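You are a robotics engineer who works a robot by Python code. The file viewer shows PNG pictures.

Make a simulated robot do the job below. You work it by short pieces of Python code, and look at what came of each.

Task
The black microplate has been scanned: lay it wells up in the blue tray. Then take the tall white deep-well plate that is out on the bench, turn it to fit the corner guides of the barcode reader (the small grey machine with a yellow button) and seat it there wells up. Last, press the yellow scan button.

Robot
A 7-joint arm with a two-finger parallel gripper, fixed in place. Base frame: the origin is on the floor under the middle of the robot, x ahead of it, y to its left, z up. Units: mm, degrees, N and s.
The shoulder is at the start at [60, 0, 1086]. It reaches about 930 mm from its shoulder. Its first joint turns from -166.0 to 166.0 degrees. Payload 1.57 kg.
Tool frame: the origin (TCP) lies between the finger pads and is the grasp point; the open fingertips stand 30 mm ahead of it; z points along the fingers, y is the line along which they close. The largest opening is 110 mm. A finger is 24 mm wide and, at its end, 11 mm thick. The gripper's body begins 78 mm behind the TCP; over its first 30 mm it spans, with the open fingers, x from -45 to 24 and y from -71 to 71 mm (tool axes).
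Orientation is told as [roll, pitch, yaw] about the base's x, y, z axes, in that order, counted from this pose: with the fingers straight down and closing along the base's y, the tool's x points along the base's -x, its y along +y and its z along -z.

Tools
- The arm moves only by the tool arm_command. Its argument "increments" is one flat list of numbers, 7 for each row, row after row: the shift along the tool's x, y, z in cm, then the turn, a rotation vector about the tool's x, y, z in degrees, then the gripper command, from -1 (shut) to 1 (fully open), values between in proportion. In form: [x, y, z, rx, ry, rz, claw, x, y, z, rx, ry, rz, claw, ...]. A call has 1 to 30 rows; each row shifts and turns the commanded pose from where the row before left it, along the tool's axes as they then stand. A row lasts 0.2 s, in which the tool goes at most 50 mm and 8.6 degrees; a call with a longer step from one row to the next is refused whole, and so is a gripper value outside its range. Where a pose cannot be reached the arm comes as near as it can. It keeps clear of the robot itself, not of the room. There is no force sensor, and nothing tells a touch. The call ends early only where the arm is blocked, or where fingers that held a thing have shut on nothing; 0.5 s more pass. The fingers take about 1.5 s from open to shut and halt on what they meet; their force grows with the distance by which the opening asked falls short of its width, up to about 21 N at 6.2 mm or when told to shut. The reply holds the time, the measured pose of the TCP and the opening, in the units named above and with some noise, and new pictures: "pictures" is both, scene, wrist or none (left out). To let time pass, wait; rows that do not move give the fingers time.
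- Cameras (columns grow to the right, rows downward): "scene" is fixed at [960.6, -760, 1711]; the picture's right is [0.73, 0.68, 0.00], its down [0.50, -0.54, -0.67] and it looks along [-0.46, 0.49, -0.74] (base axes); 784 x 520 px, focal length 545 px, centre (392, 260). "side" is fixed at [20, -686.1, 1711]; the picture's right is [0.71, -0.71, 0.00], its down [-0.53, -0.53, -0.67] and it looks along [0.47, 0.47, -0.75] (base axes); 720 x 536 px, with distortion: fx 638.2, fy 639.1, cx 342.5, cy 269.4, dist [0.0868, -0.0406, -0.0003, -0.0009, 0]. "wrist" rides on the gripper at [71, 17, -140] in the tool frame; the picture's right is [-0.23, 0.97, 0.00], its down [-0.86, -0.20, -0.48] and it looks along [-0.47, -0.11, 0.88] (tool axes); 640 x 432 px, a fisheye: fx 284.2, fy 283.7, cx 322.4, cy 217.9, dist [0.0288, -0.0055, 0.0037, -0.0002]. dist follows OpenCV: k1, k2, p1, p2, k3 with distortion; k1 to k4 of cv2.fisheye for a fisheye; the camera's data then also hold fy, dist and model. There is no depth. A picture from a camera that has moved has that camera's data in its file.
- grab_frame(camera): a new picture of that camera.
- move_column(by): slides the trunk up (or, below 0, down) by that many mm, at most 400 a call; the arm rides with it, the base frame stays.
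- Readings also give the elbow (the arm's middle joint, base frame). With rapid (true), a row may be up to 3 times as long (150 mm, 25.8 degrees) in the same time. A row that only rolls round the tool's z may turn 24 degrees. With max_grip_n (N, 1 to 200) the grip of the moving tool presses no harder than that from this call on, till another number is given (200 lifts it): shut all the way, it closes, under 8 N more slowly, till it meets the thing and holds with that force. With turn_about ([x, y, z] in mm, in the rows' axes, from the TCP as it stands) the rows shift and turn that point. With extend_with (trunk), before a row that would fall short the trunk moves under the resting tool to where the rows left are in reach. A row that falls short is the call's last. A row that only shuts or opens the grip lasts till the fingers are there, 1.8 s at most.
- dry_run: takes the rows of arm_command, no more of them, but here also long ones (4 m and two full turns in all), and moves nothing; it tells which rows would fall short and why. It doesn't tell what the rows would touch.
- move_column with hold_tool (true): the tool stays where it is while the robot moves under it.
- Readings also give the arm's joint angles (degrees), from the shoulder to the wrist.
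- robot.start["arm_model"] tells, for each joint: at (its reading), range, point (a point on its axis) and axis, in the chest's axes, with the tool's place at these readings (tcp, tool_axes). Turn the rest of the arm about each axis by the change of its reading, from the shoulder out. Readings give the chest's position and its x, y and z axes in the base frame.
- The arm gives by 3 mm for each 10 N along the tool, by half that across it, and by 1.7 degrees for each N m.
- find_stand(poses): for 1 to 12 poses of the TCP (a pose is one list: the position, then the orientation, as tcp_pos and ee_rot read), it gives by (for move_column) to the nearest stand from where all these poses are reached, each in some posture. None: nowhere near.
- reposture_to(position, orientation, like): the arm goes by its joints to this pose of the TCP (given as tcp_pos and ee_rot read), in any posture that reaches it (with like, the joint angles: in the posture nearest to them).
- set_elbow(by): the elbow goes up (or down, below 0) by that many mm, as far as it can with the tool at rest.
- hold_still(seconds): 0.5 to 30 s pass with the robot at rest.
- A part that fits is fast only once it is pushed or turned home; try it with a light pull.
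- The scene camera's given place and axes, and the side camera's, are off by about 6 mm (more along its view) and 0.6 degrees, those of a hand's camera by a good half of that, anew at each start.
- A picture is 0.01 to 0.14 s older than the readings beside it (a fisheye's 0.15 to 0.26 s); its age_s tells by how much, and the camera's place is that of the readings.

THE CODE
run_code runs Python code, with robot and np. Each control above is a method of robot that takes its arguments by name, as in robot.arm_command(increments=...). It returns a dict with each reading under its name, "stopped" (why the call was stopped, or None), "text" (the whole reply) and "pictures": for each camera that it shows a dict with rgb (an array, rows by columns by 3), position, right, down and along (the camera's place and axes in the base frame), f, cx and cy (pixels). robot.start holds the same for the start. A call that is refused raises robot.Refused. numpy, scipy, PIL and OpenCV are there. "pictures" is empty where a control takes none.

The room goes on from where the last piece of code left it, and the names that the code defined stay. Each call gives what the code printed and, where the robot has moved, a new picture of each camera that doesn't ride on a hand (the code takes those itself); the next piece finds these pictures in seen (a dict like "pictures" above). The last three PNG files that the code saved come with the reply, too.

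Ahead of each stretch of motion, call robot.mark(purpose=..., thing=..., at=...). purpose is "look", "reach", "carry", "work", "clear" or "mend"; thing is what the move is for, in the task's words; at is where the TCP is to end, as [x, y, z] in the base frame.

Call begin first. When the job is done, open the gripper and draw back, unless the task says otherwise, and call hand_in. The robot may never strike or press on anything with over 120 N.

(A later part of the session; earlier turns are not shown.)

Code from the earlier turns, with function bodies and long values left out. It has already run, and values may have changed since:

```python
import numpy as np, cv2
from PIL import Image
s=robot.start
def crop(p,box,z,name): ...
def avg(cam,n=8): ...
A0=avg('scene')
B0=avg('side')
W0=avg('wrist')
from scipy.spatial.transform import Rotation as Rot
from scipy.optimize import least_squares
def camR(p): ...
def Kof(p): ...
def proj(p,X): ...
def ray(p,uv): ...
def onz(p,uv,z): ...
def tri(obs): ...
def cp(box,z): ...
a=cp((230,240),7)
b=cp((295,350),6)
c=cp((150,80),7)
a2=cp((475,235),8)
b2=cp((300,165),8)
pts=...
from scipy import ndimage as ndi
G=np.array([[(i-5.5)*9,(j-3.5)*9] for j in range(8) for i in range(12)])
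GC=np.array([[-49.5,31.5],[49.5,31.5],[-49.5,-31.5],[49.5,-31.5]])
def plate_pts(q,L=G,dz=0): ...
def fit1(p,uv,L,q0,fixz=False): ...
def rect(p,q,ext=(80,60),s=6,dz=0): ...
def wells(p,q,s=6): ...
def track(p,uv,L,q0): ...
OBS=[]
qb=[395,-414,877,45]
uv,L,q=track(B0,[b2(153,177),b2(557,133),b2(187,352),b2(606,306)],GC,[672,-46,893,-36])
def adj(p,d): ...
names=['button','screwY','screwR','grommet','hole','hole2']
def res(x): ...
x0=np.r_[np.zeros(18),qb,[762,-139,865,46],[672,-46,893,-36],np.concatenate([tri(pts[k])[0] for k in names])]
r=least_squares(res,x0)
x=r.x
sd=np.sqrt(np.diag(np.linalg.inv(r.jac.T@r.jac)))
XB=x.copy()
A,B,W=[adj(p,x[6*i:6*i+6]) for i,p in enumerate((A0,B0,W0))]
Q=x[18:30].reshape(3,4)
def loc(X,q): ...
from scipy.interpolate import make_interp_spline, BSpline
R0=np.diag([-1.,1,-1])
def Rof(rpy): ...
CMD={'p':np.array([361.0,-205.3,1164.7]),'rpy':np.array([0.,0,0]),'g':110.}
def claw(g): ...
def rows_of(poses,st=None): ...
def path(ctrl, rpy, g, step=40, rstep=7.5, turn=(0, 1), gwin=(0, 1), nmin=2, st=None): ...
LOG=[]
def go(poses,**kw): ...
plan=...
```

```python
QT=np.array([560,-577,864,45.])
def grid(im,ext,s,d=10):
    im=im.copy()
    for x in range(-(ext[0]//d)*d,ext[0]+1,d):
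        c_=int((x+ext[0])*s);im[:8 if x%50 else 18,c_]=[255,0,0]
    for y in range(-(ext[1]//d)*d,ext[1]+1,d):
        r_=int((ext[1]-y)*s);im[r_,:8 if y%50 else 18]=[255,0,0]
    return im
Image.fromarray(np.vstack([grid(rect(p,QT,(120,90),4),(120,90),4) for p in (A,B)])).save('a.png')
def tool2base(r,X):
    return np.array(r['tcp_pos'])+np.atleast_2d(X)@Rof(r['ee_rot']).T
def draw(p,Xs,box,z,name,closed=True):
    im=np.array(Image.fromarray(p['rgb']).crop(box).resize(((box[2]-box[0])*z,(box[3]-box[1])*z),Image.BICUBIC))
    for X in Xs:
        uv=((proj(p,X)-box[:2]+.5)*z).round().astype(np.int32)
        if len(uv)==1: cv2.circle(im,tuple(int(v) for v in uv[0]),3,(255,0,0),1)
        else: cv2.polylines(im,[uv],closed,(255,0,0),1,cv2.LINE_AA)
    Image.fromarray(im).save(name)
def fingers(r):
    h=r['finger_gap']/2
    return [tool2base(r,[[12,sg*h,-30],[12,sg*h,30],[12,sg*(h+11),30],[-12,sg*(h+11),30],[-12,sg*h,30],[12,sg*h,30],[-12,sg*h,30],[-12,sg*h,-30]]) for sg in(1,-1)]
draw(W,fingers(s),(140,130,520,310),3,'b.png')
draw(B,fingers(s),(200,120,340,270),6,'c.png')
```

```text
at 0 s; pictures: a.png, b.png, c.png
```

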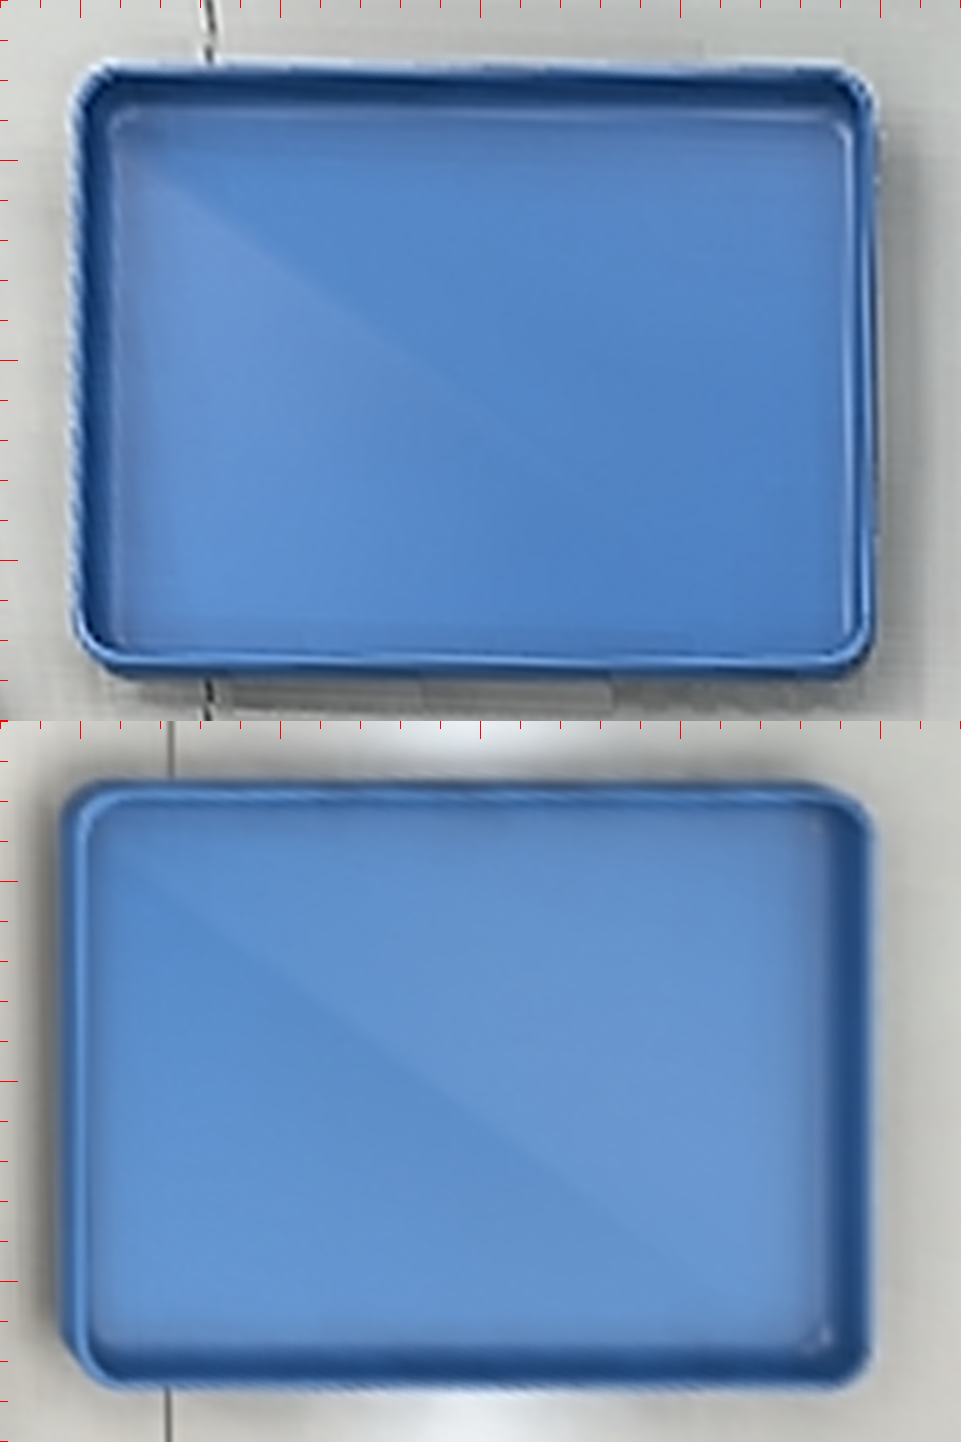

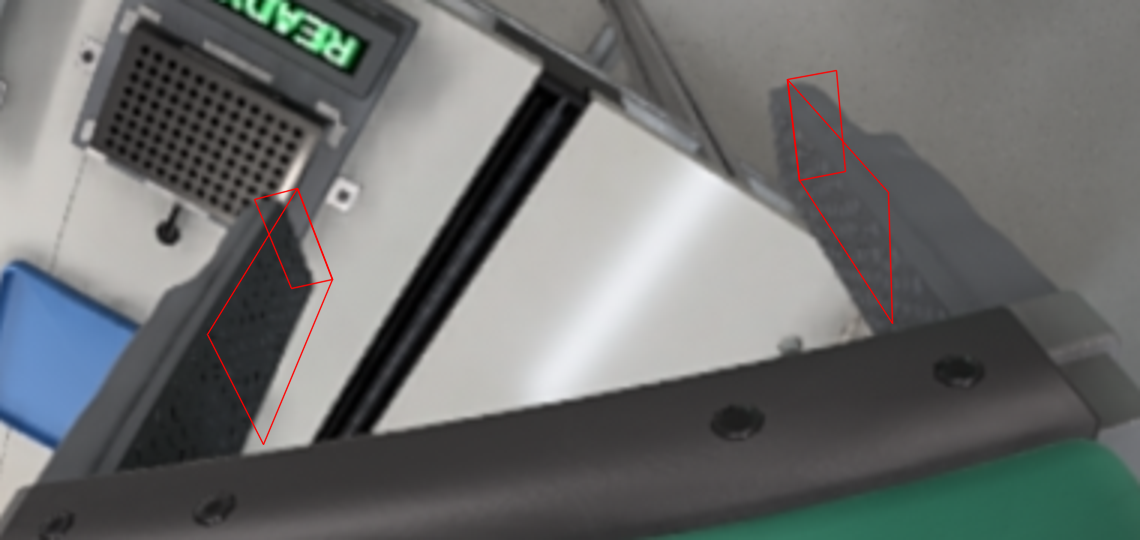

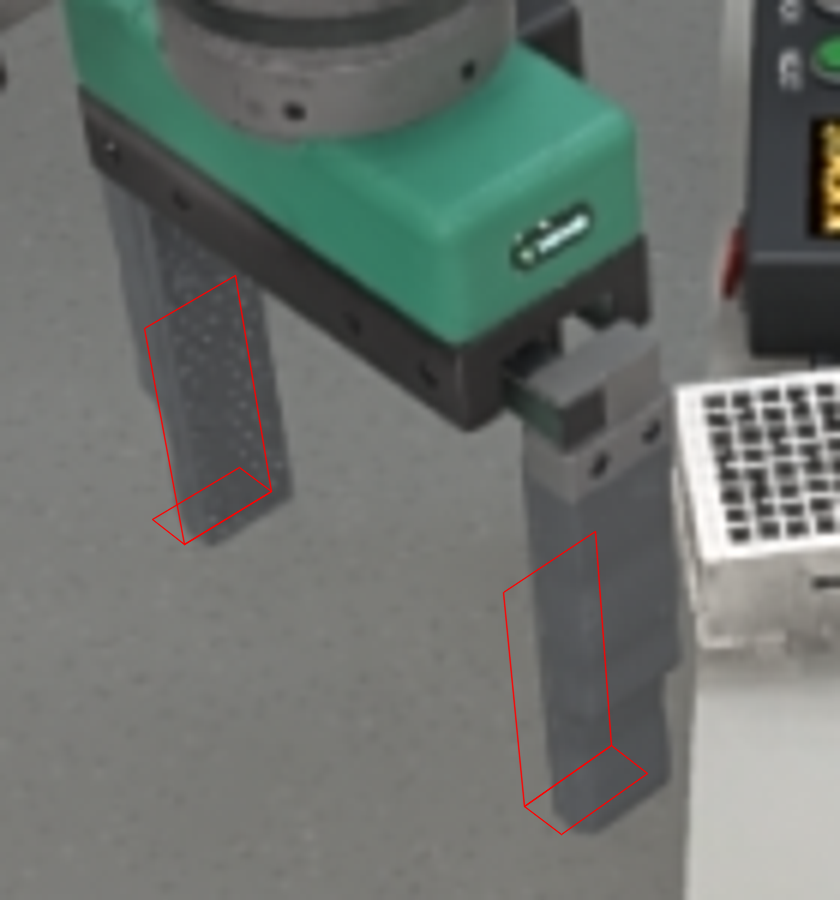

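```python
def cropc(p,box,z,gam=1.0,auto=True):
    im=np.array(Image.fromarray(p['rgb']).crop(box).resize(((box[2]-box[0])*z,(box[3]-box[1])*z),Image.BICUBIC)).astype(float)
    if auto:
        lo,hi=np.percentile(im,[0.5,99.5]);im=np.clip((im-lo)/(hi-lo),0,1)
    else: im/=255
    return (im**gam*255).astype(np.uint8)
Image.fromarray(np.hstack([cropc(W0,(205,185,255,245),12,.7),cropc(W0,(385,145,435,205),12)])).save('a.png')
Image.fromarray(np.hstack([cropc(B0,(215,175,260,220),12),cropc(B0,(280,220,325,265),12)])).save('b.png')
Image.fromarray(cropc(A0,(305,80,400,170),10)).save('c.png')
for p,box,z in ((A,(305,80),10),):
    for F in fingers(s): print(((proj(p,F)-box+.5)*z).round())
```

```text
[[666. 175.]
 [673. 466.]
 [714. 441.]
 [809. 492.]
 [767. 517.]
 [673. 466.]
 [767. 517.]
 [764. 225.]]
[[205. 432.]
 [234. 728.]
 [187. 756.]
 [282. 814.]
 [329. 785.]
 [234. 728.]
 [329. 785.]
 [304. 488.]]
at 0 s; pictures: a.png, b.png, c.png
```

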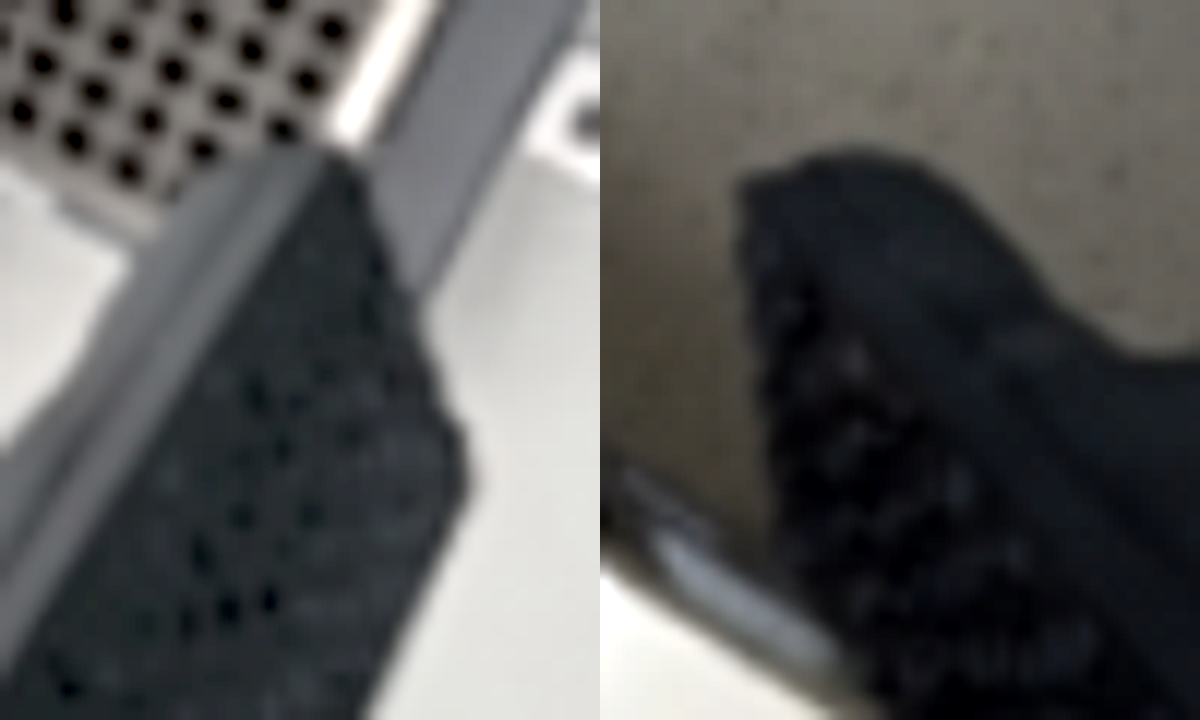

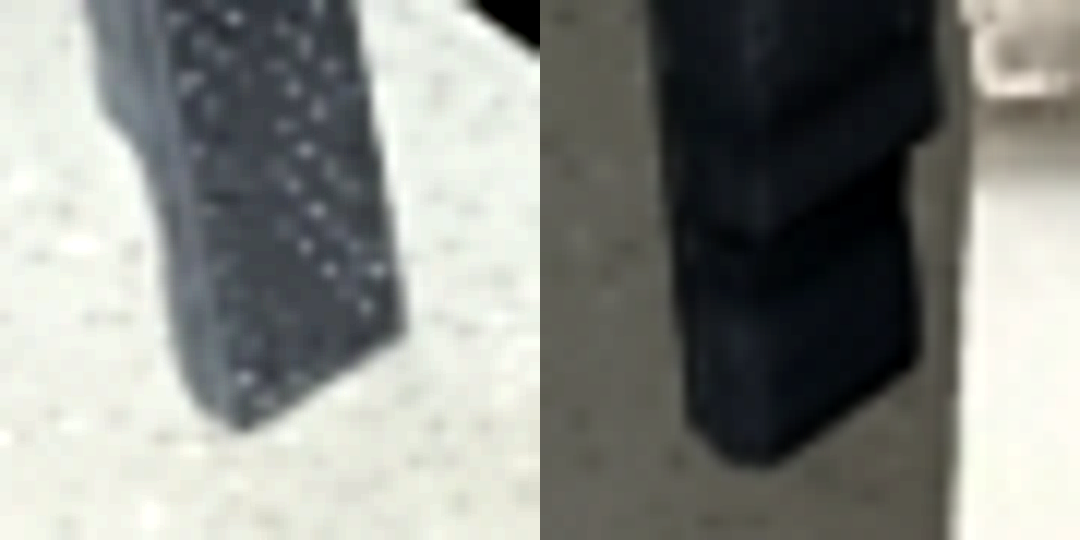

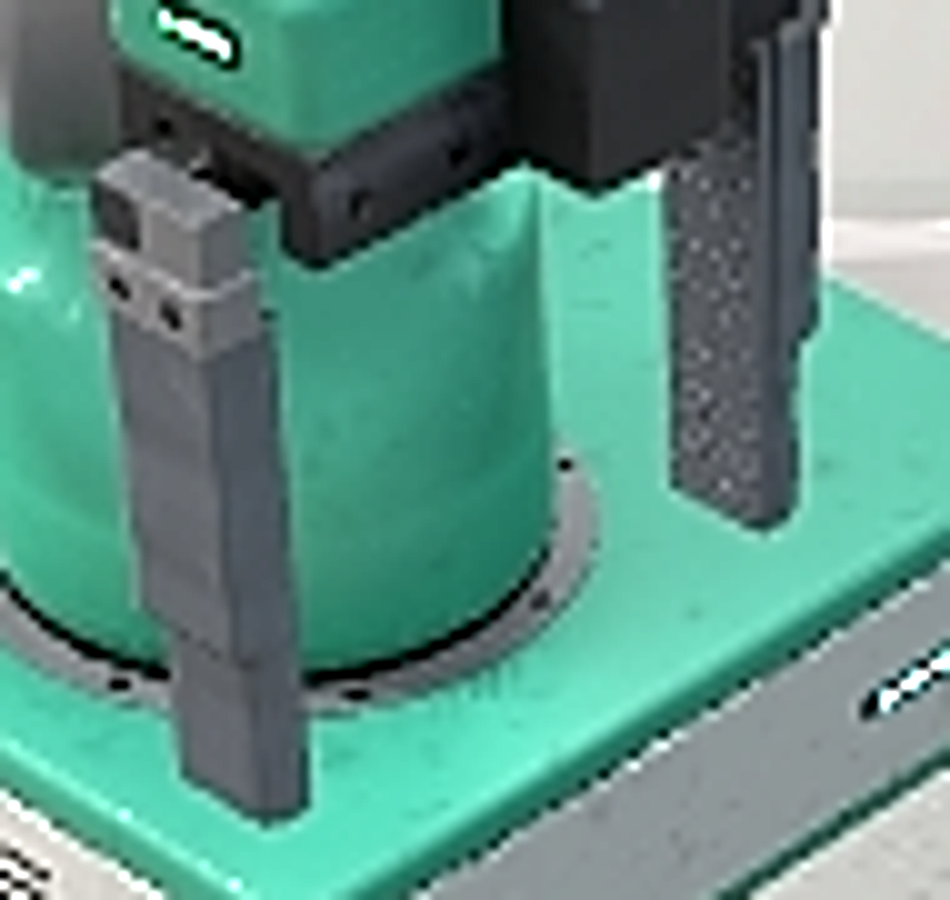

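```python
ST=[dict(r=s,w=W0)]   # stations: reading + wrist picture
wl=cp((205,185),12);wr=cp((385,145),12);b3=cp((215,175),12);b4=cp((280,220),12);a3=cp((305,80),10)
# (camera, station, sx, sy, uv)
FO=[(2,0,1,-1,wl(352,152)),(2,0,-1,-1,wl(478,480)),(2,0,1,1,wr(138,180)),(2,0,-1,1,wr(175,580)),
    (1,0,1,1,b3(232,436)),(1,0,-1,1,b3(408,335)),(1,0,1,-1,b4(148,425)),
    (0,0,1,1,a3(672,486)),(0,0,-1,1,a3(765,536)),(0,0,-1,-1,a3(310,806))]
WO=[(ci,0,k,uv,L) for ci,k,uv,L in OBS]
PO=[(ci,0,k,np.array(uv,float)) for k in names for ci,(p,uv) in enumerate(pts[k])]
PL={i:Q[i].copy() for i in range(3)};PT=dict(zip(names,XB[30:].reshape(-1,3)))
def bundle(verbose=True):
    global A,B,HE,STD
    ks=list(PL);ns=list(PT);n=len(ST)
    def un(x):
        i=18;sdv=x[i:i+6*n].reshape(n,6);i+=6*n
        return sdv,dict(zip(ks,x[i:i+4*len(ks)].reshape(-1,4))),dict(zip(ns,x[i+4*len(ks):].reshape(-1,3)))
    def parts(x):
        sdv,pl,pt=un(x);cs=[adj(A0,x[:6]),adj(B0,x[6:12])];ws=[];dR=[]
        for st,d in zip(ST,sdv):
            w=adj(st['w'],x[12:18]);R=Rot.from_rotvec(np.radians(d[3:])).as_matrix();t=np.array(st['r']['tcp_pos'])
            w['position']=t+d[:3]+R@(w['position']-t)
            for k in('right','down','along'): w[k]=R@w[k]
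            ws.append(w);dR.append(R)
        cam=lambda ci,si:ws[si] if ci==2 else cs[ci]
        pri=[x[0:6]/[3.5,3.5,6,.4,.4,.4],x[6:12]/[3.5,3.5,6,.4,.4,.4],x[12:18]/[2.2,2.2,3.5,.25,.25,.25],(sdv/[.35,.35,.35,.08,.08,.08]).ravel()]
        wo=[((proj(cam(ci,si),plate_pts(pl[k],L))-uv)/.5).ravel() for ci,si,k,uv,L in WO]
        po=[(proj(cam(ci,si),pt[k])[0]-uv)/.4 for ci,si,k,uv in PO]
        fo=[]
        for ci,si,sx,sy,uv in FO:
            r=ST[si]['r'];X=np.array(r['tcp_pos'])+sdv[si,:3]+dR[si]@Rof(r['ee_rot'])@[sx*11.8,sy*r['finger_gap']/2,29.8]
            fo.append((proj(cam(ci,si),X)[0]-uv)/(.9 if ci==2 else .5))
        return pri,wo,po,fo,cs,ws
    f=lambda x:np.concatenate(sum(parts(x)[:4],[]))
    x0=np.r_[np.zeros(18+6*n),np.concatenate([PL[k] for k in ks]),np.concatenate([PT[k] for k in ns])]
    r=least_squares(f,x0);x=r.x;sd=np.sqrt(np.diag(np.linalg.inv(r.jac.T@r.jac)))
    STD,pl,pt=un(x);PL.update(pl);PT.update(pt);pri,wo,po,fo,(A,B),ws=parts(x);HE=x[12:18]
    for st,w in zip(ST,ws): st['wc']=w
    if verbose:
        print('cams',x[:18].reshape(3,6));print('stations',STD)
        for k in ks: print('plate',k,PL[k],'+-',un(sd)[1][k])
        print({k:v.round(1) for k,v in PT.items()})
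        print('well rms px',[round(float(np.sqrt(np.mean(v**2))*.5),2) for v in wo]);print('finger res (sigma)',np.array(fo).ravel())
bundle()
def tcp_for(tip,rpy): return np.array(tip,float)-30*Rof(rpy)[:,2]
O1=[0,-20,45];O2=[0,-20,-45]
print(Rof(O1))
g1=tcp_for([394+3,-413+3,872],O1);g2=tcp_for([560+3,-577-3,863],O2)
st=dict(CMD);allp=[]
def chain(*a,**k):
    global st
    p=path(*a,st=st,**k);st=dict(p=p[-1][0],rpy=p[-1][1],g=p[-1][2]);return p
plan=[(g1+[0,0,60],O1,100),(g1,O1,100),(g1+[0,0,35],O1,100),((g1+g2)/2+[0,0,40],[0,-20,-10],100),(g2+[0,0,35],O2,100),(g2,O2,100),(g2+[-20,20,50],O2,100),([670,-45,980],[0,0,-36.2],100),([670,-45,900],[0,0,-36.2],100),([670,-45,980],[0,0,-36.2],100),([394,-413,980],[0,0,-135],100),([394,-413,910],[0,0,-135],100),([293,-389,920],[0,0,-135],100)]
print(robot.dry_run(increments=rows_of(plan))['text'])
```

```text
cams [[ 0.48 -1.93  4.8  -0.35 -0.21  0.5 ]
 [-2.34  3.02  5.01  0.03  0.12 -0.21]
 [ 4.78 -0.68 -4.28 -0.17 -0.27  0.02]]
stations [[ 0.04 -0.03  0.03  0.01  0.01  0.  ]]
plate 0 [ 392.01 -407.71  876.09   44.96] +- [0.85 0.75 0.73 0.15]
plate 1 [ 757.85 -131.16  863.79   47.  ] +- [0.83 1.27 1.2  0.18]
plate 2 [667.33 -39.38 893.31 -36.14] +- [0.83 1.12 1.1  0.19]
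{'button': array([ 290.9, -384.2,  896.8]), 'screwY': array([ 329.1, -470.5,  854.8]), 'screwR': array([ 454.6, -345.1,  854.7]), 'grommet': array([ 452.1, -467.8,  850.4]), 'hole': array([627.1, -95.1, 850.2]), 'hole2': array([ 832.3, -300.3,  849.5])}
well rms px [0.06, 0.08, 0.08, 0.09, 0.07, 0.15, 0.17]
finger res (sigma) [-0.2  -1.23  1.03  0.91 -0.81  0.48  0.51 -0.08  1.06  0.47 -0.03 -0.16 -1.27 -0.22 -0.93 -0.22 -0.97 -0.04  1.67 -0.37]
[[-0.66 -0.71  0.24]
 [-0.66  0.71  0.24]
 [-0.34 -0.   -0.94]]
every row is in reach
at 0 s; pictures: scene, side
```

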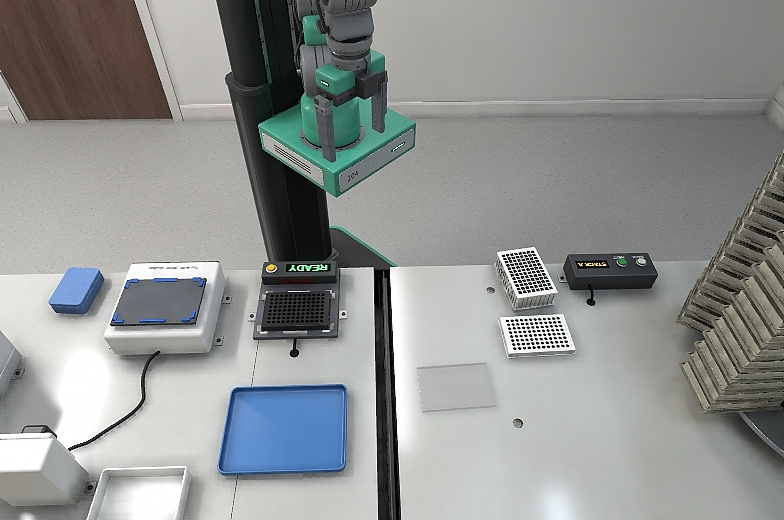

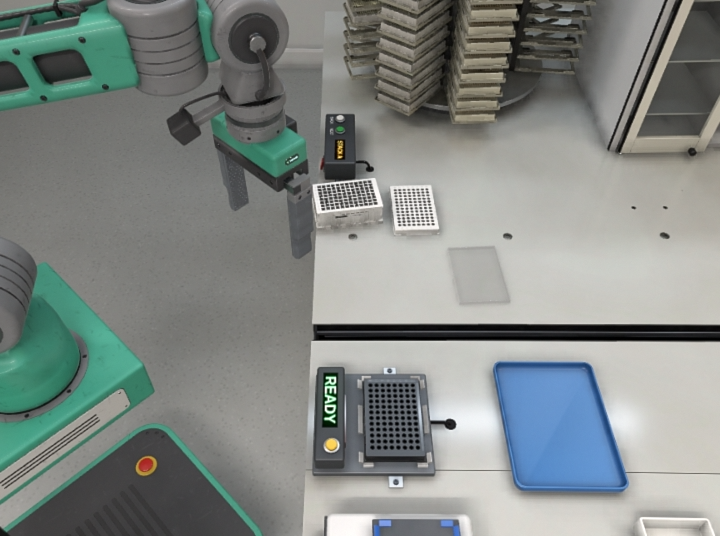

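```python
U=np.array([np.cos(np.pi/4),np.sin(np.pi/4),0]);V=np.array([-U[1],U[0],0])
tip=np.r_[PL[0][:2],873]+3*U
g1=tcp_for(tip,O1);print(g1)
ps=path([g1+[0,0,130],g1+[0,0,32]],O1,98,turn=(0,.85))
d=robot.dry_run(increments=rows_of(ps))['text'];print(d,len(ps))
if d.startswith('every'):
    robot.mark(purpose='reach',thing='black microplate',at=[float(v) for v in g1])
    r=go(ps)
    W1=avg('wrist');A1=avg('scene');B1=avg('side')
    print(robot.grab_frame(camera='wrist')['text'])
    crop(W1,(0,0,640,432),2,'a.png')
```

```text
[ 386.88 -412.84  901.19]
every row is in reach 10
cmd [ 386.88 -412.84  933.19] [  0. -20.  45.] 10 rows | got [385.6, -411.5, 931.9] [-0.1, -20.1, 44.9] 98.0 [66.4, 21.5, 37.8, 57.2, -46.2, 63.6, -69.5] [-0.2, -0.1, 1089.7] stopped: None t 2.5
taken
at 3 s; pictures: scene, side, a.png
```

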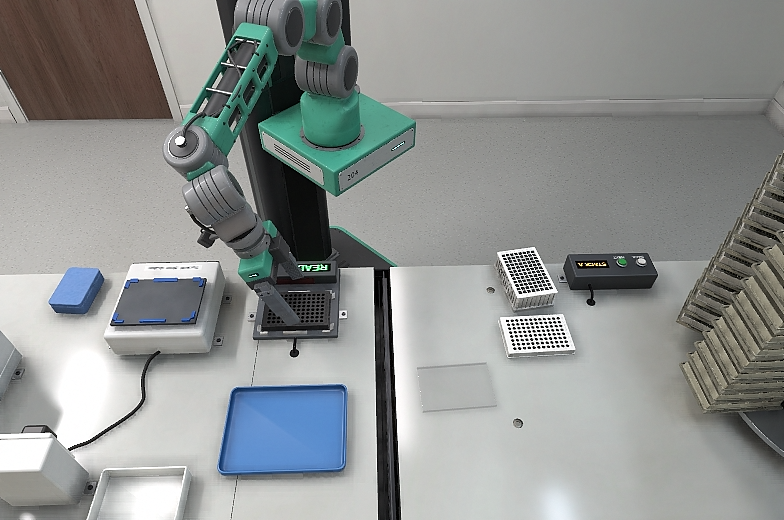

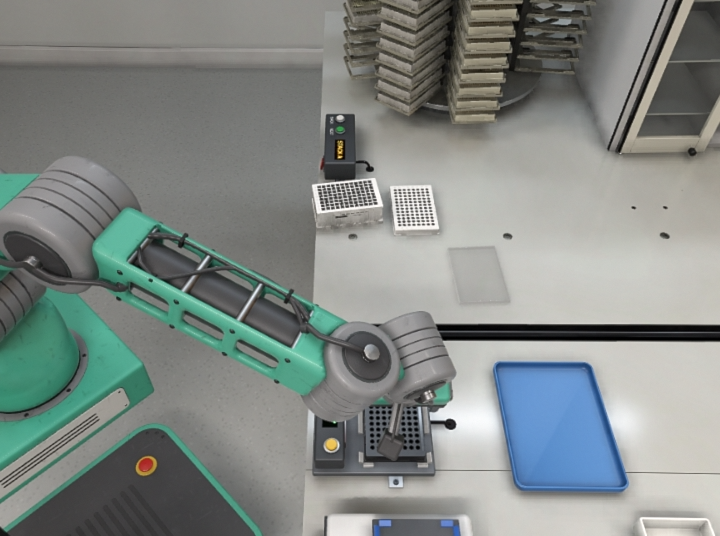

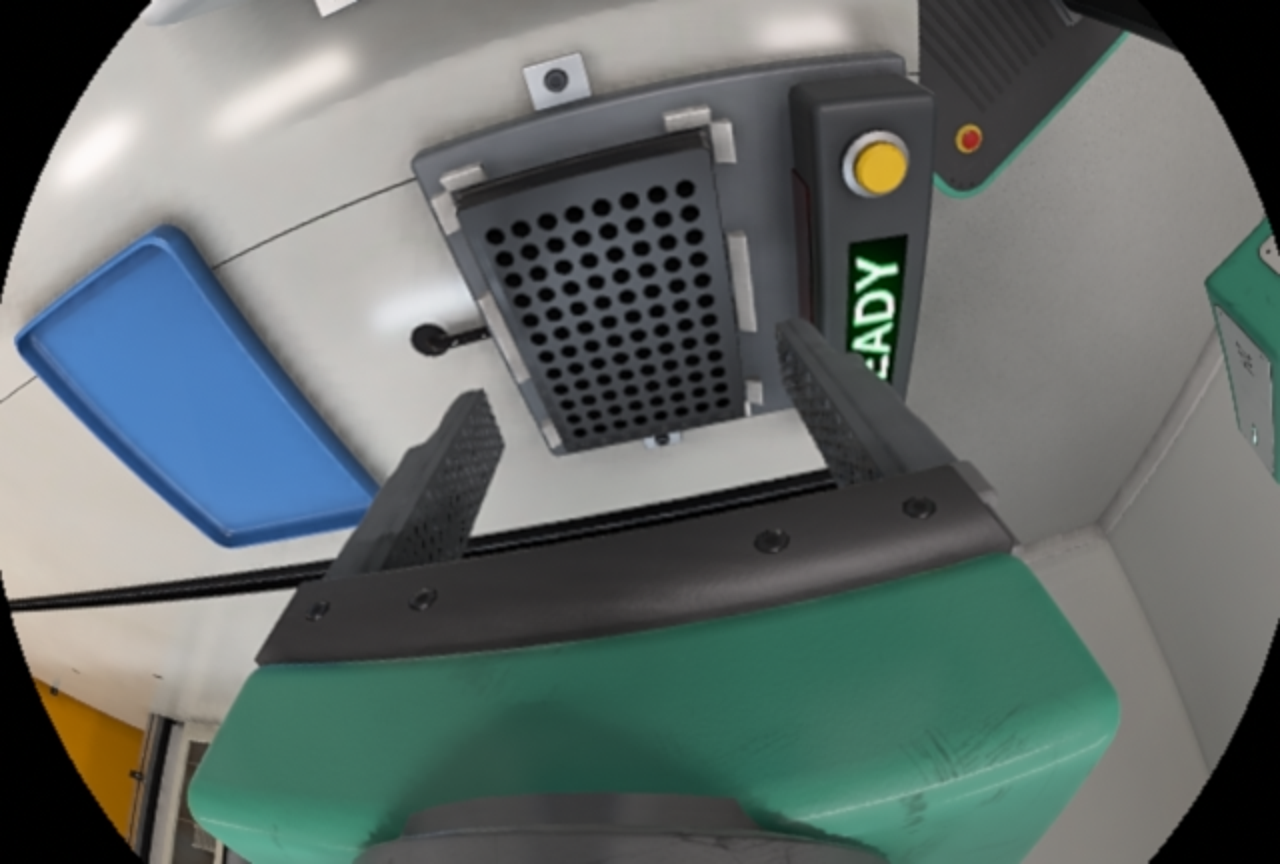

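```python
Rs=Rof(s['ee_rot']);HP=Rs.T@(W0['position']-s['tcp_pos']);HR=camR(W0)@Rs
print(HP,HR)
def tool_from_cam(w):
    R=camR(w).T@HR;return w['position']-R@HP,Rot.from_matrix(R@R0).as_euler('xyz',degrees=True)
print(tool_from_cam(W1),r['tcp_pos'],r['ee_rot'])
for i in range(3): print(tool_from_cam(robot.grab_frame(camera='wrist')['pictures']['wrist']))
W1=avg('wrist');ST.append(dict(r=r,w=W1))
w=adj(W1,HE);uv,L=wells(w,PL[0]);uv,L,q=track(w,uv,L,PL[0]);WO.append((2,1,0,uv,L))
Image.fromarray(cropc(W1,(195,15,475,245),5,.8)).save('a.png')
Image.fromarray(cropc(A1,(245,240,350,365),9,.7)).save('b.png')
draw(w,fingers(r),(140,130,520,310),3,'c.png')
```

```text
[  70.53   14.92 -139.32] [[-0.23  0.97 -0.  ]
 [-0.86 -0.2  -0.48]
 [-0.46 -0.11  0.88]]
(array([ 384.9 , -412.51,  933.33]), array([ -0.29, -20.18,  45.11])) [385.6, -411.5, 931.9] [-0.1, -20.1, 44.9]
(array([ 384.9 , -412.51,  933.33]), array([ -0.29, -20.18,  45.11]))
(array([ 384.9 , -412.51,  933.33]), array([ -0.29, -20.18,  45.11]))
(array([ 384.9 , -412.51,  933.33]), array([ -0.29, -20.18,  45.11]))
[ 391.88 -407.31  874.34   44.79] 0.14 96
at 3 s; pictures: a.png, b.png, c.png
```

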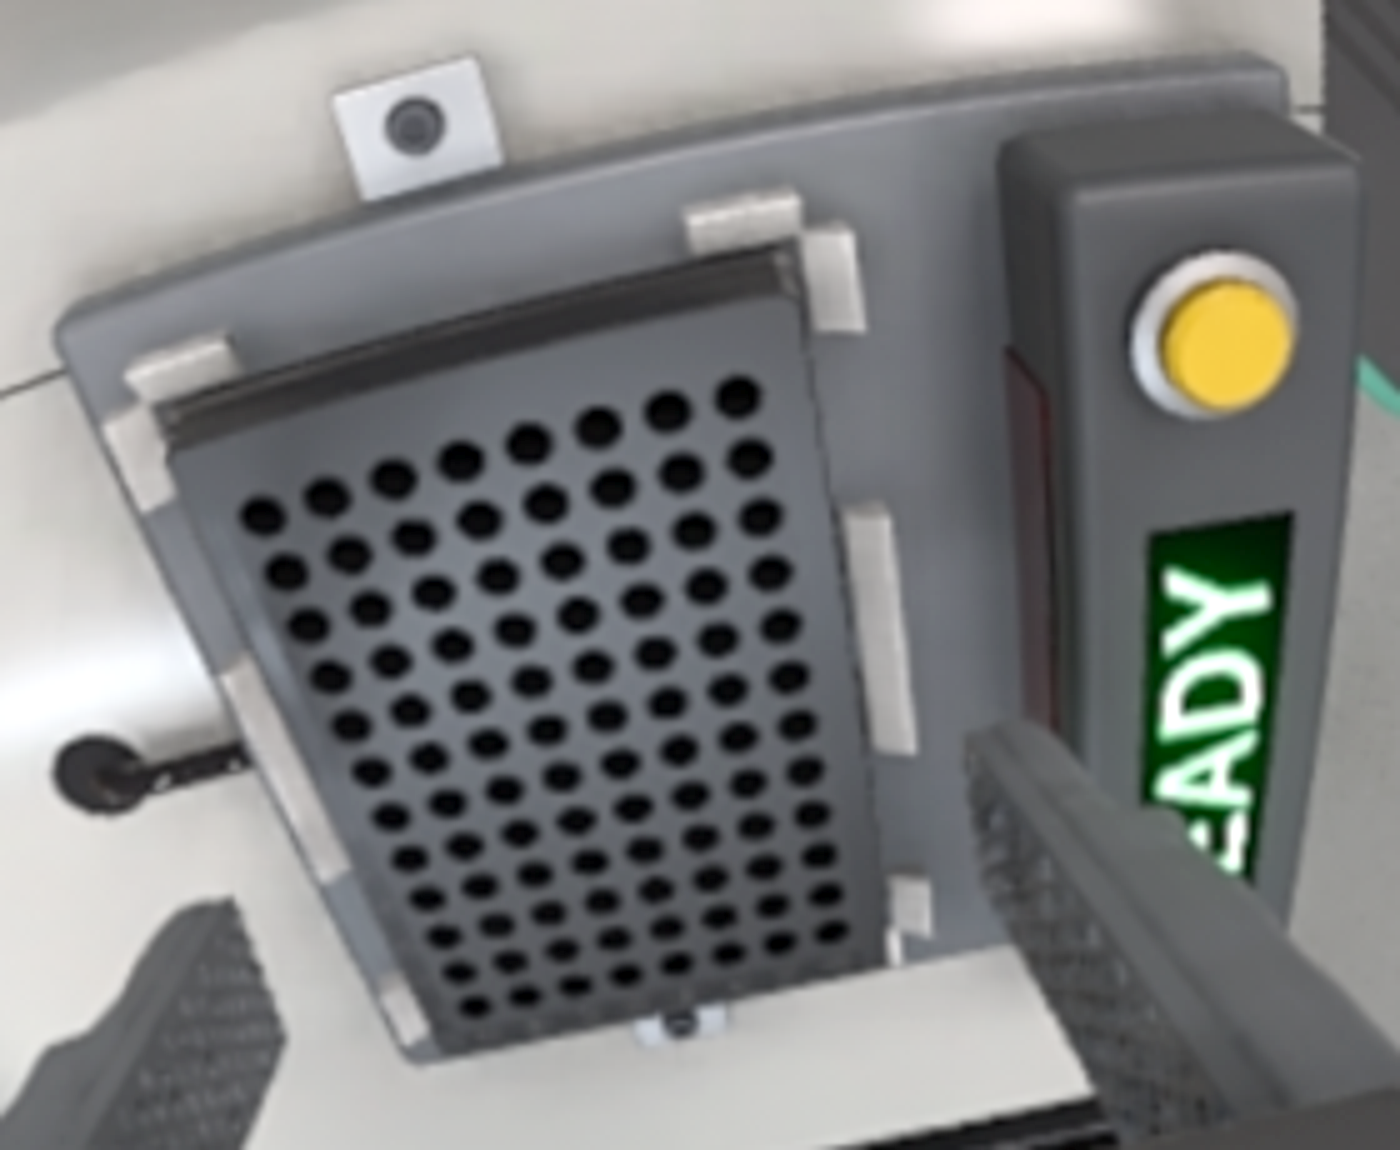

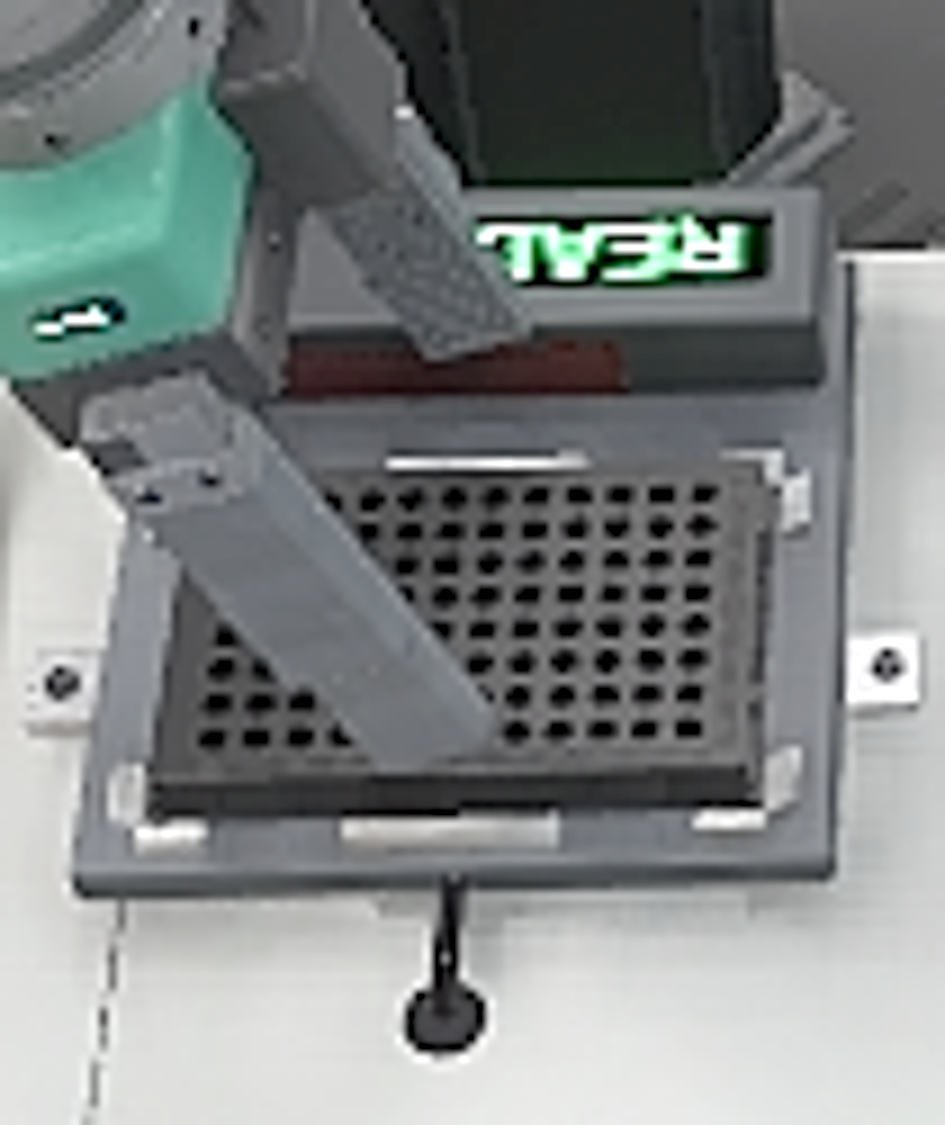

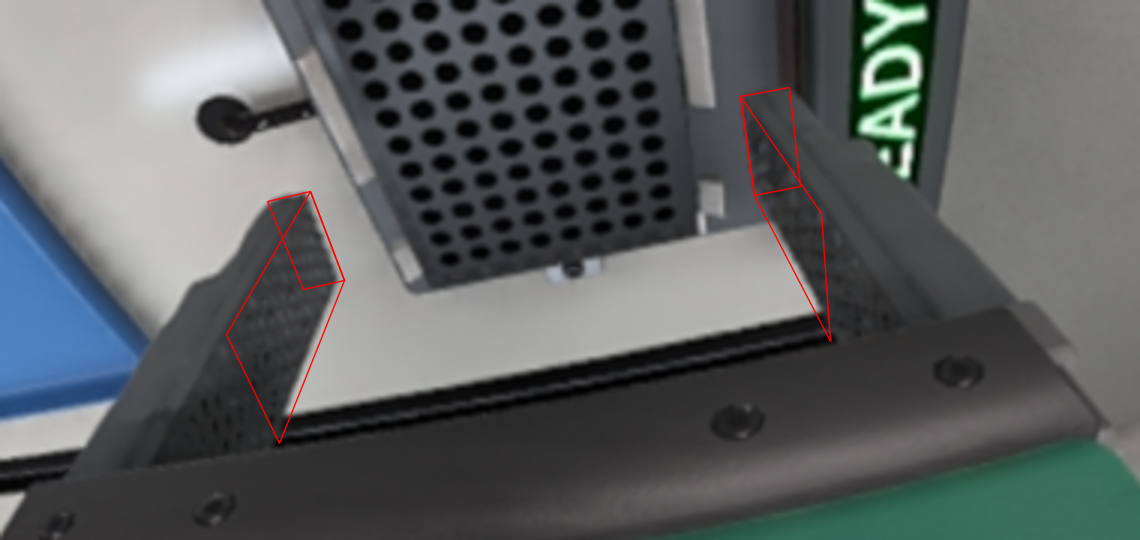

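```python
for st_ in ST:
    R=Rof(st_['r']['ee_rot']);print(R.T@(st_['w']['position']-st_['r']['tcp_pos']),Rot.from_matrix(camR(st_['w'])@R@HR.T).as_rotvec(degrees=True))
HP0=np.array([71,17,-140.])
def wcam(t,R,he,base):
    w=dict(base);w['position']=t+R@HP0;w['right'],w['down'],w['along']=HR@R.T;return adj(w,he)
def bundle(verbose=True):
    global A,B,HE,STD
    ks=list(PL);ns=list(PT);n=len(ST)
    def un(x):
        i=24;sdv=x[i:i+6*n].reshape(n,6);i+=6*n
        return sdv,dict(zip(ks,x[i:i+4*len(ks)].reshape(-1,4))),dict(zip(ns,x[i+4*len(ks):].reshape(-1,3)))
    def parts(x):
        sdv,pl,pt=un(x);cs=[adj(A0,x[:6]),adj(B0,x[6:12])];ws=[];T=[]
        pri=[x[0:6]/[3.5,3.5,6,.4,.4,.4],x[6:12]/[3.5,3.5,6,.4,.4,.4],x[12:18]/[2.2,2.2,3.5,.3,.3,.3],x[18:24]/[2,2,2,.3,.3,.3],(sdv/[.5,.5,.5,.1,.1,.1]).ravel()]
        for st,d in zip(ST,sdv):
            R=Rot.from_rotvec(np.radians(d[3:])).as_matrix()@Rof(st['r']['ee_rot']);t=np.array(st['r']['tcp_pos'])+d[:3]
            ws.append(wcam(t,R,x[12:18],st['w']));T.append((t,R));g=wcam(t,R,x[18:24],st['w'])
            pri+= [(g['position']-st['w']['position'])/.7,Rot.from_matrix(camR(g)@camR(st['w']).T).as_rotvec(degrees=True)/.15]
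        cam=lambda ci,si:ws[si] if ci==2 else cs[ci]
        wo=[((proj(cam(ci,si),plate_pts(pl[k],L))-uv)/.5).ravel() for ci,si,k,uv,L in WO]
        po=[(proj(cam(ci,si),pt[k])[0]-uv)/(.7 if ci==2 else .4) for ci,si,k,uv in PO]
        fo=[(proj(cam(ci,si),T[si][0]+T[si][1]@[sx*11.8,sy*ST[si]['r']['finger_gap']/2,29.8])[0]-uv)/(.9 if ci==2 else .5) for ci,si,sx,sy,uv in FO]
        return pri,wo,po,fo,cs,ws,T
    f=lambda x:np.concatenate(sum(parts(x)[:4],[]))
    x0=np.r_[np.zeros(24+6*n),np.concatenate([PL[k] for k in ks]),np.concatenate([PT[k] for k in ns])]
    r=least_squares(f,x0);x=r.x;sd=np.sqrt(np.diag(np.linalg.inv(r.jac.T@r.jac)))
    STD,pl,pt=un(x);PL.update(pl);PT.update(pt);pri,wo,po,fo,(A,B),ws,T=parts(x);HE=x[12:18]
    for st,w,t in zip(ST,ws,T): st['wc']=w;st['T']=t
    if verbose:
        print('cams',x[:24].reshape(4,6));print('stations',STD)
        for k in ks: print('plate',k,PL[k],'+-',un(sd)[1][k])
        print({k:v.round(1) for k,v in PT.items()})
        print('well rms px',[round(float(np.sqrt(np.mean(v**2))*.5),2) for v in wo]);print('finger res (sigma)',np.array(fo).ravel());print('pt res',np.array(po).ravel())
c1=cp((195,15),5);a4=cp((245,240),9)
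PO+=[(2,1,'button',c1(1231,349)),(2,1,'screwY',c1(415,127)),(2,1,'screwR',c1(681,1024))]
FO+=[(2,1,1,-1,c1(233,897)),(2,1,-1,-1,c1(289,1042)),(2,1,1,1,c1(962,734)),(2,1,-1,1,c1(978,910)),(0,1,1,1,a4(430,364)),(0,1,-1,1,a4(536,338))]
bundle()
W=ST[0]['wc'];w1=ST[1]['wc']
for n,o in {
 'midguide +v -u outer top':[(A,a(407,354)),(B,b(377,498)),(w1,c1(886,502))],
 'midguide +v +u outer top':[(A,a(560,352)),(B,b(376,330)),(w1,c1(917,751))],
 'midguide -v -u outer top':[(B,b(803,499)),(w1,c1(220,675))],
 'midguide -v +u outer top':[(B,b(790,330)),(w1,c1(324,886))],
 'corner +v -u':[(B,b(382,611)),(w1,c1(867,329))],
 }.items():
    X,e=tri(o);print(n,X,loc(X,PL[0]),e)
Image.fromarray(grid(rect(w1,PL[0],(90,70),7),(90,70),7)).save('a.png')
Image.fromarray(grid(rect(w1,PL[0],(90,70),7,dz=-8.4),(90,70),7)).save('b.png')
```

```text
[  70.53   14.92 -139.32] [0. 0. 0.]
[  71.42   14.76 -140.95] [ 0.1  -0.01  0.22]
cams [[-0.7  -0.87  6.07 -0.39 -0.29  0.49]
 [-1.91  4.2   6.02 -0.01  0.18 -0.31]
 [ 1.94  0.02 -4.79 -0.2  -0.56 -0.  ]
 [-1.79  0.38  0.07  0.05  0.01  0.11]]
stations [[-0.03 -0.12 -0.51  0.03  0.08 -0.08]
 [ 0.15 -0.17  0.55  0.04 -0.05  0.07]]
plate 0 [ 391.6  -406.93  874.71   44.88] +- [0.49 0.47 0.52 0.13]
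plate 1 [ 757.66 -130.62  862.58   46.95] +- [0.73 1.03 0.99 0.16]
plate 2 [667.25 -38.83 892.33 -36.22] +- [0.79 0.92 0.95 0.17]
{'button': array([ 290.5, -383.4,  895.8]), 'screwY': array([ 328.8, -469.5,  853.5]), 'screwR': array([ 454.5, -344.2,  853.4]), 'grommet': array([ 451.7, -467. ,  849. ]), 'hole': array([627. , -94.4, 849.1]), 'hole2': array([ 832. , -299.8,  847.9])}
well rms px [0.07, 0.08, 0.08, 0.09, 0.07, 0.15, 0.17, 0.11]
finger res (sigma) [ 0.32 -1.22  1.4   0.73 -1.6   0.87 -0.38 -0.04  1.3   0.42  0.24 -0.21 -1.05 -0.35 -1.25 -0.4  -1.28 -0.18  1.22 -0.58  1.08  0.21  1.08  0.65
 -1.45  0.83  0.14 -2.17 -0.05 -1.04 -1.64 -1.24]
pt res [ 0.17  0.05  0.15 -0.43 -0.1  -0.17  0.09  0.17 -0.16 -0.33 -0.05  0.2  -0.14  0.08  0.05  0.05  0.12  0.31 -0.08  0.07 -0.11 -0.    0.03  0.19
 -0.06  0.08 -0.05 -0.08 -0.17  0.2  -0.17 -0.24  0.04 -0.37 -0.09 -0.34  0.23 -0.02]
midguide +v -u outer top [ 339.28 -386.74  864.67] [[-22.82  51.22 -10.04]] [array([-0.4,  0.6]), array([0.1, 0.2]), array([1.8, 1.4])]
midguide +v +u outer top [ 370.93 -355.81  865.95] [[21.42 50.8  -8.76]] [array([-0. ,  0.1]), array([0.2, 0.1]), array([0.6, 0.2])]
midguide -v -u outer top [ 410.2  -458.43  866.5 ] [[-23.16 -49.62  -8.21]] [array([-0. , -0.2]), array([-0.2, -0.3])]
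midguide -v +u outer top [ 443.2  -426.77  865.03] [[ 22.56 -50.47  -9.68]] [array([-0.2, -0.2]), array([-0.4, -0.2])]
corner +v -u [ 319.76 -407.16  864.86] [[-51.07  50.53  -9.85]] [array([0., 0.]), array([0. , 0.1])]
at 3 s; pictures: a.png, b.png
```

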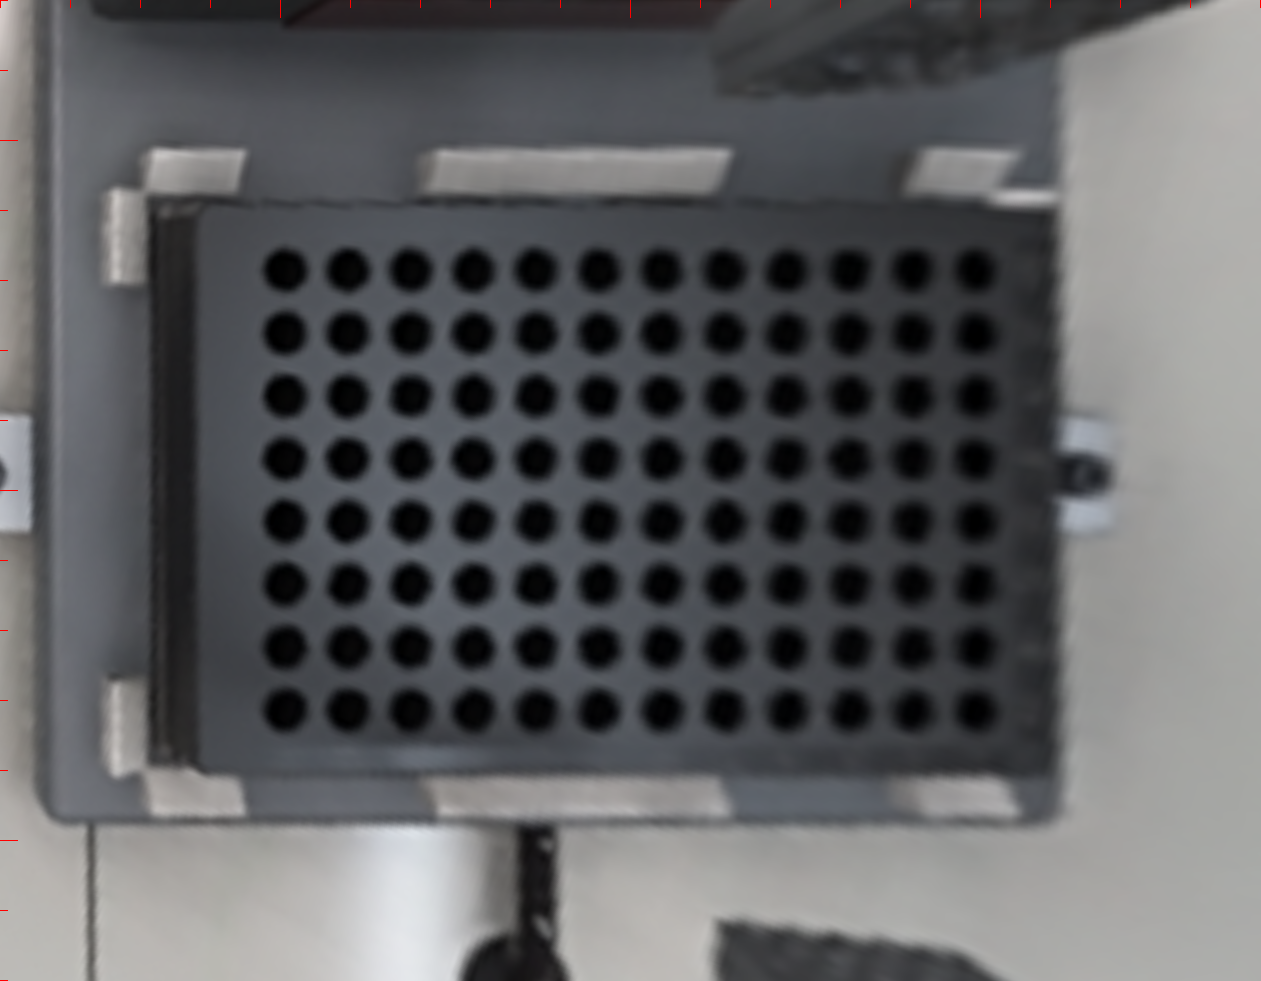

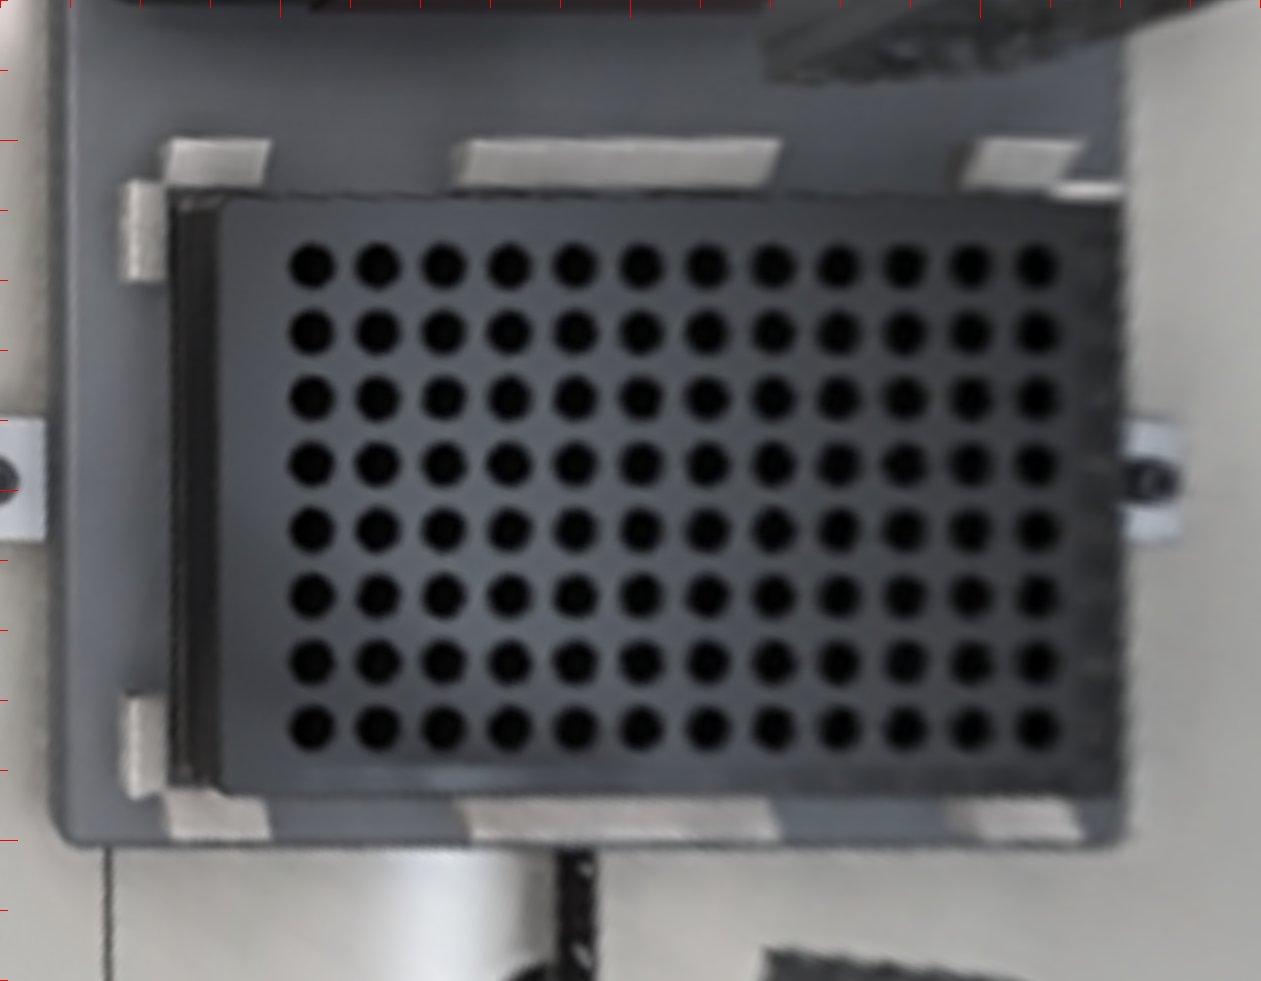

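```python
NEST=PL[0].copy()
CMD['p']=ST[1]['T'][0].copy()
g1=tcp_for(np.r_[PL[0][:2],871.0]+3.5*U,O1);print(g1)
ps=path([g1],O1,98,step=14)
r=go(ps+[(g1,O1,0)])
W2=avg('wrist');A2=avg('scene');r2=r
w=wcam(np.array(r['tcp_pos']),Rof(r['ee_rot']),HE,W2)
uv,L=wells(w,PL[0]);uv,L,q=track(w,uv,L,PL[0])
crop(W2,(0,0,640,432),2,'a.png');Image.fromarray(cropc(A2,(245,240,350,365),9,.7)).save('b.png')
```

```text
[ 386.82 -411.71  899.19]
cmd [ 386.82 -411.71  899.19] [  0. -20.  45.] 5 rows | got [388.6, -411.4, 900.5] [-0.2, -20.1, 44.9] 81.6 [65.6, 22.3, 40.9, 56.6, -41.4, 60.9, -74.1] [-0.3, -0.1, 1089.7] stopped: None t 5.0
[ 392.33 -407.41  876.62   44.89] 0.1 96
at 5 s; pictures: scene, side, a.png, b.png
```

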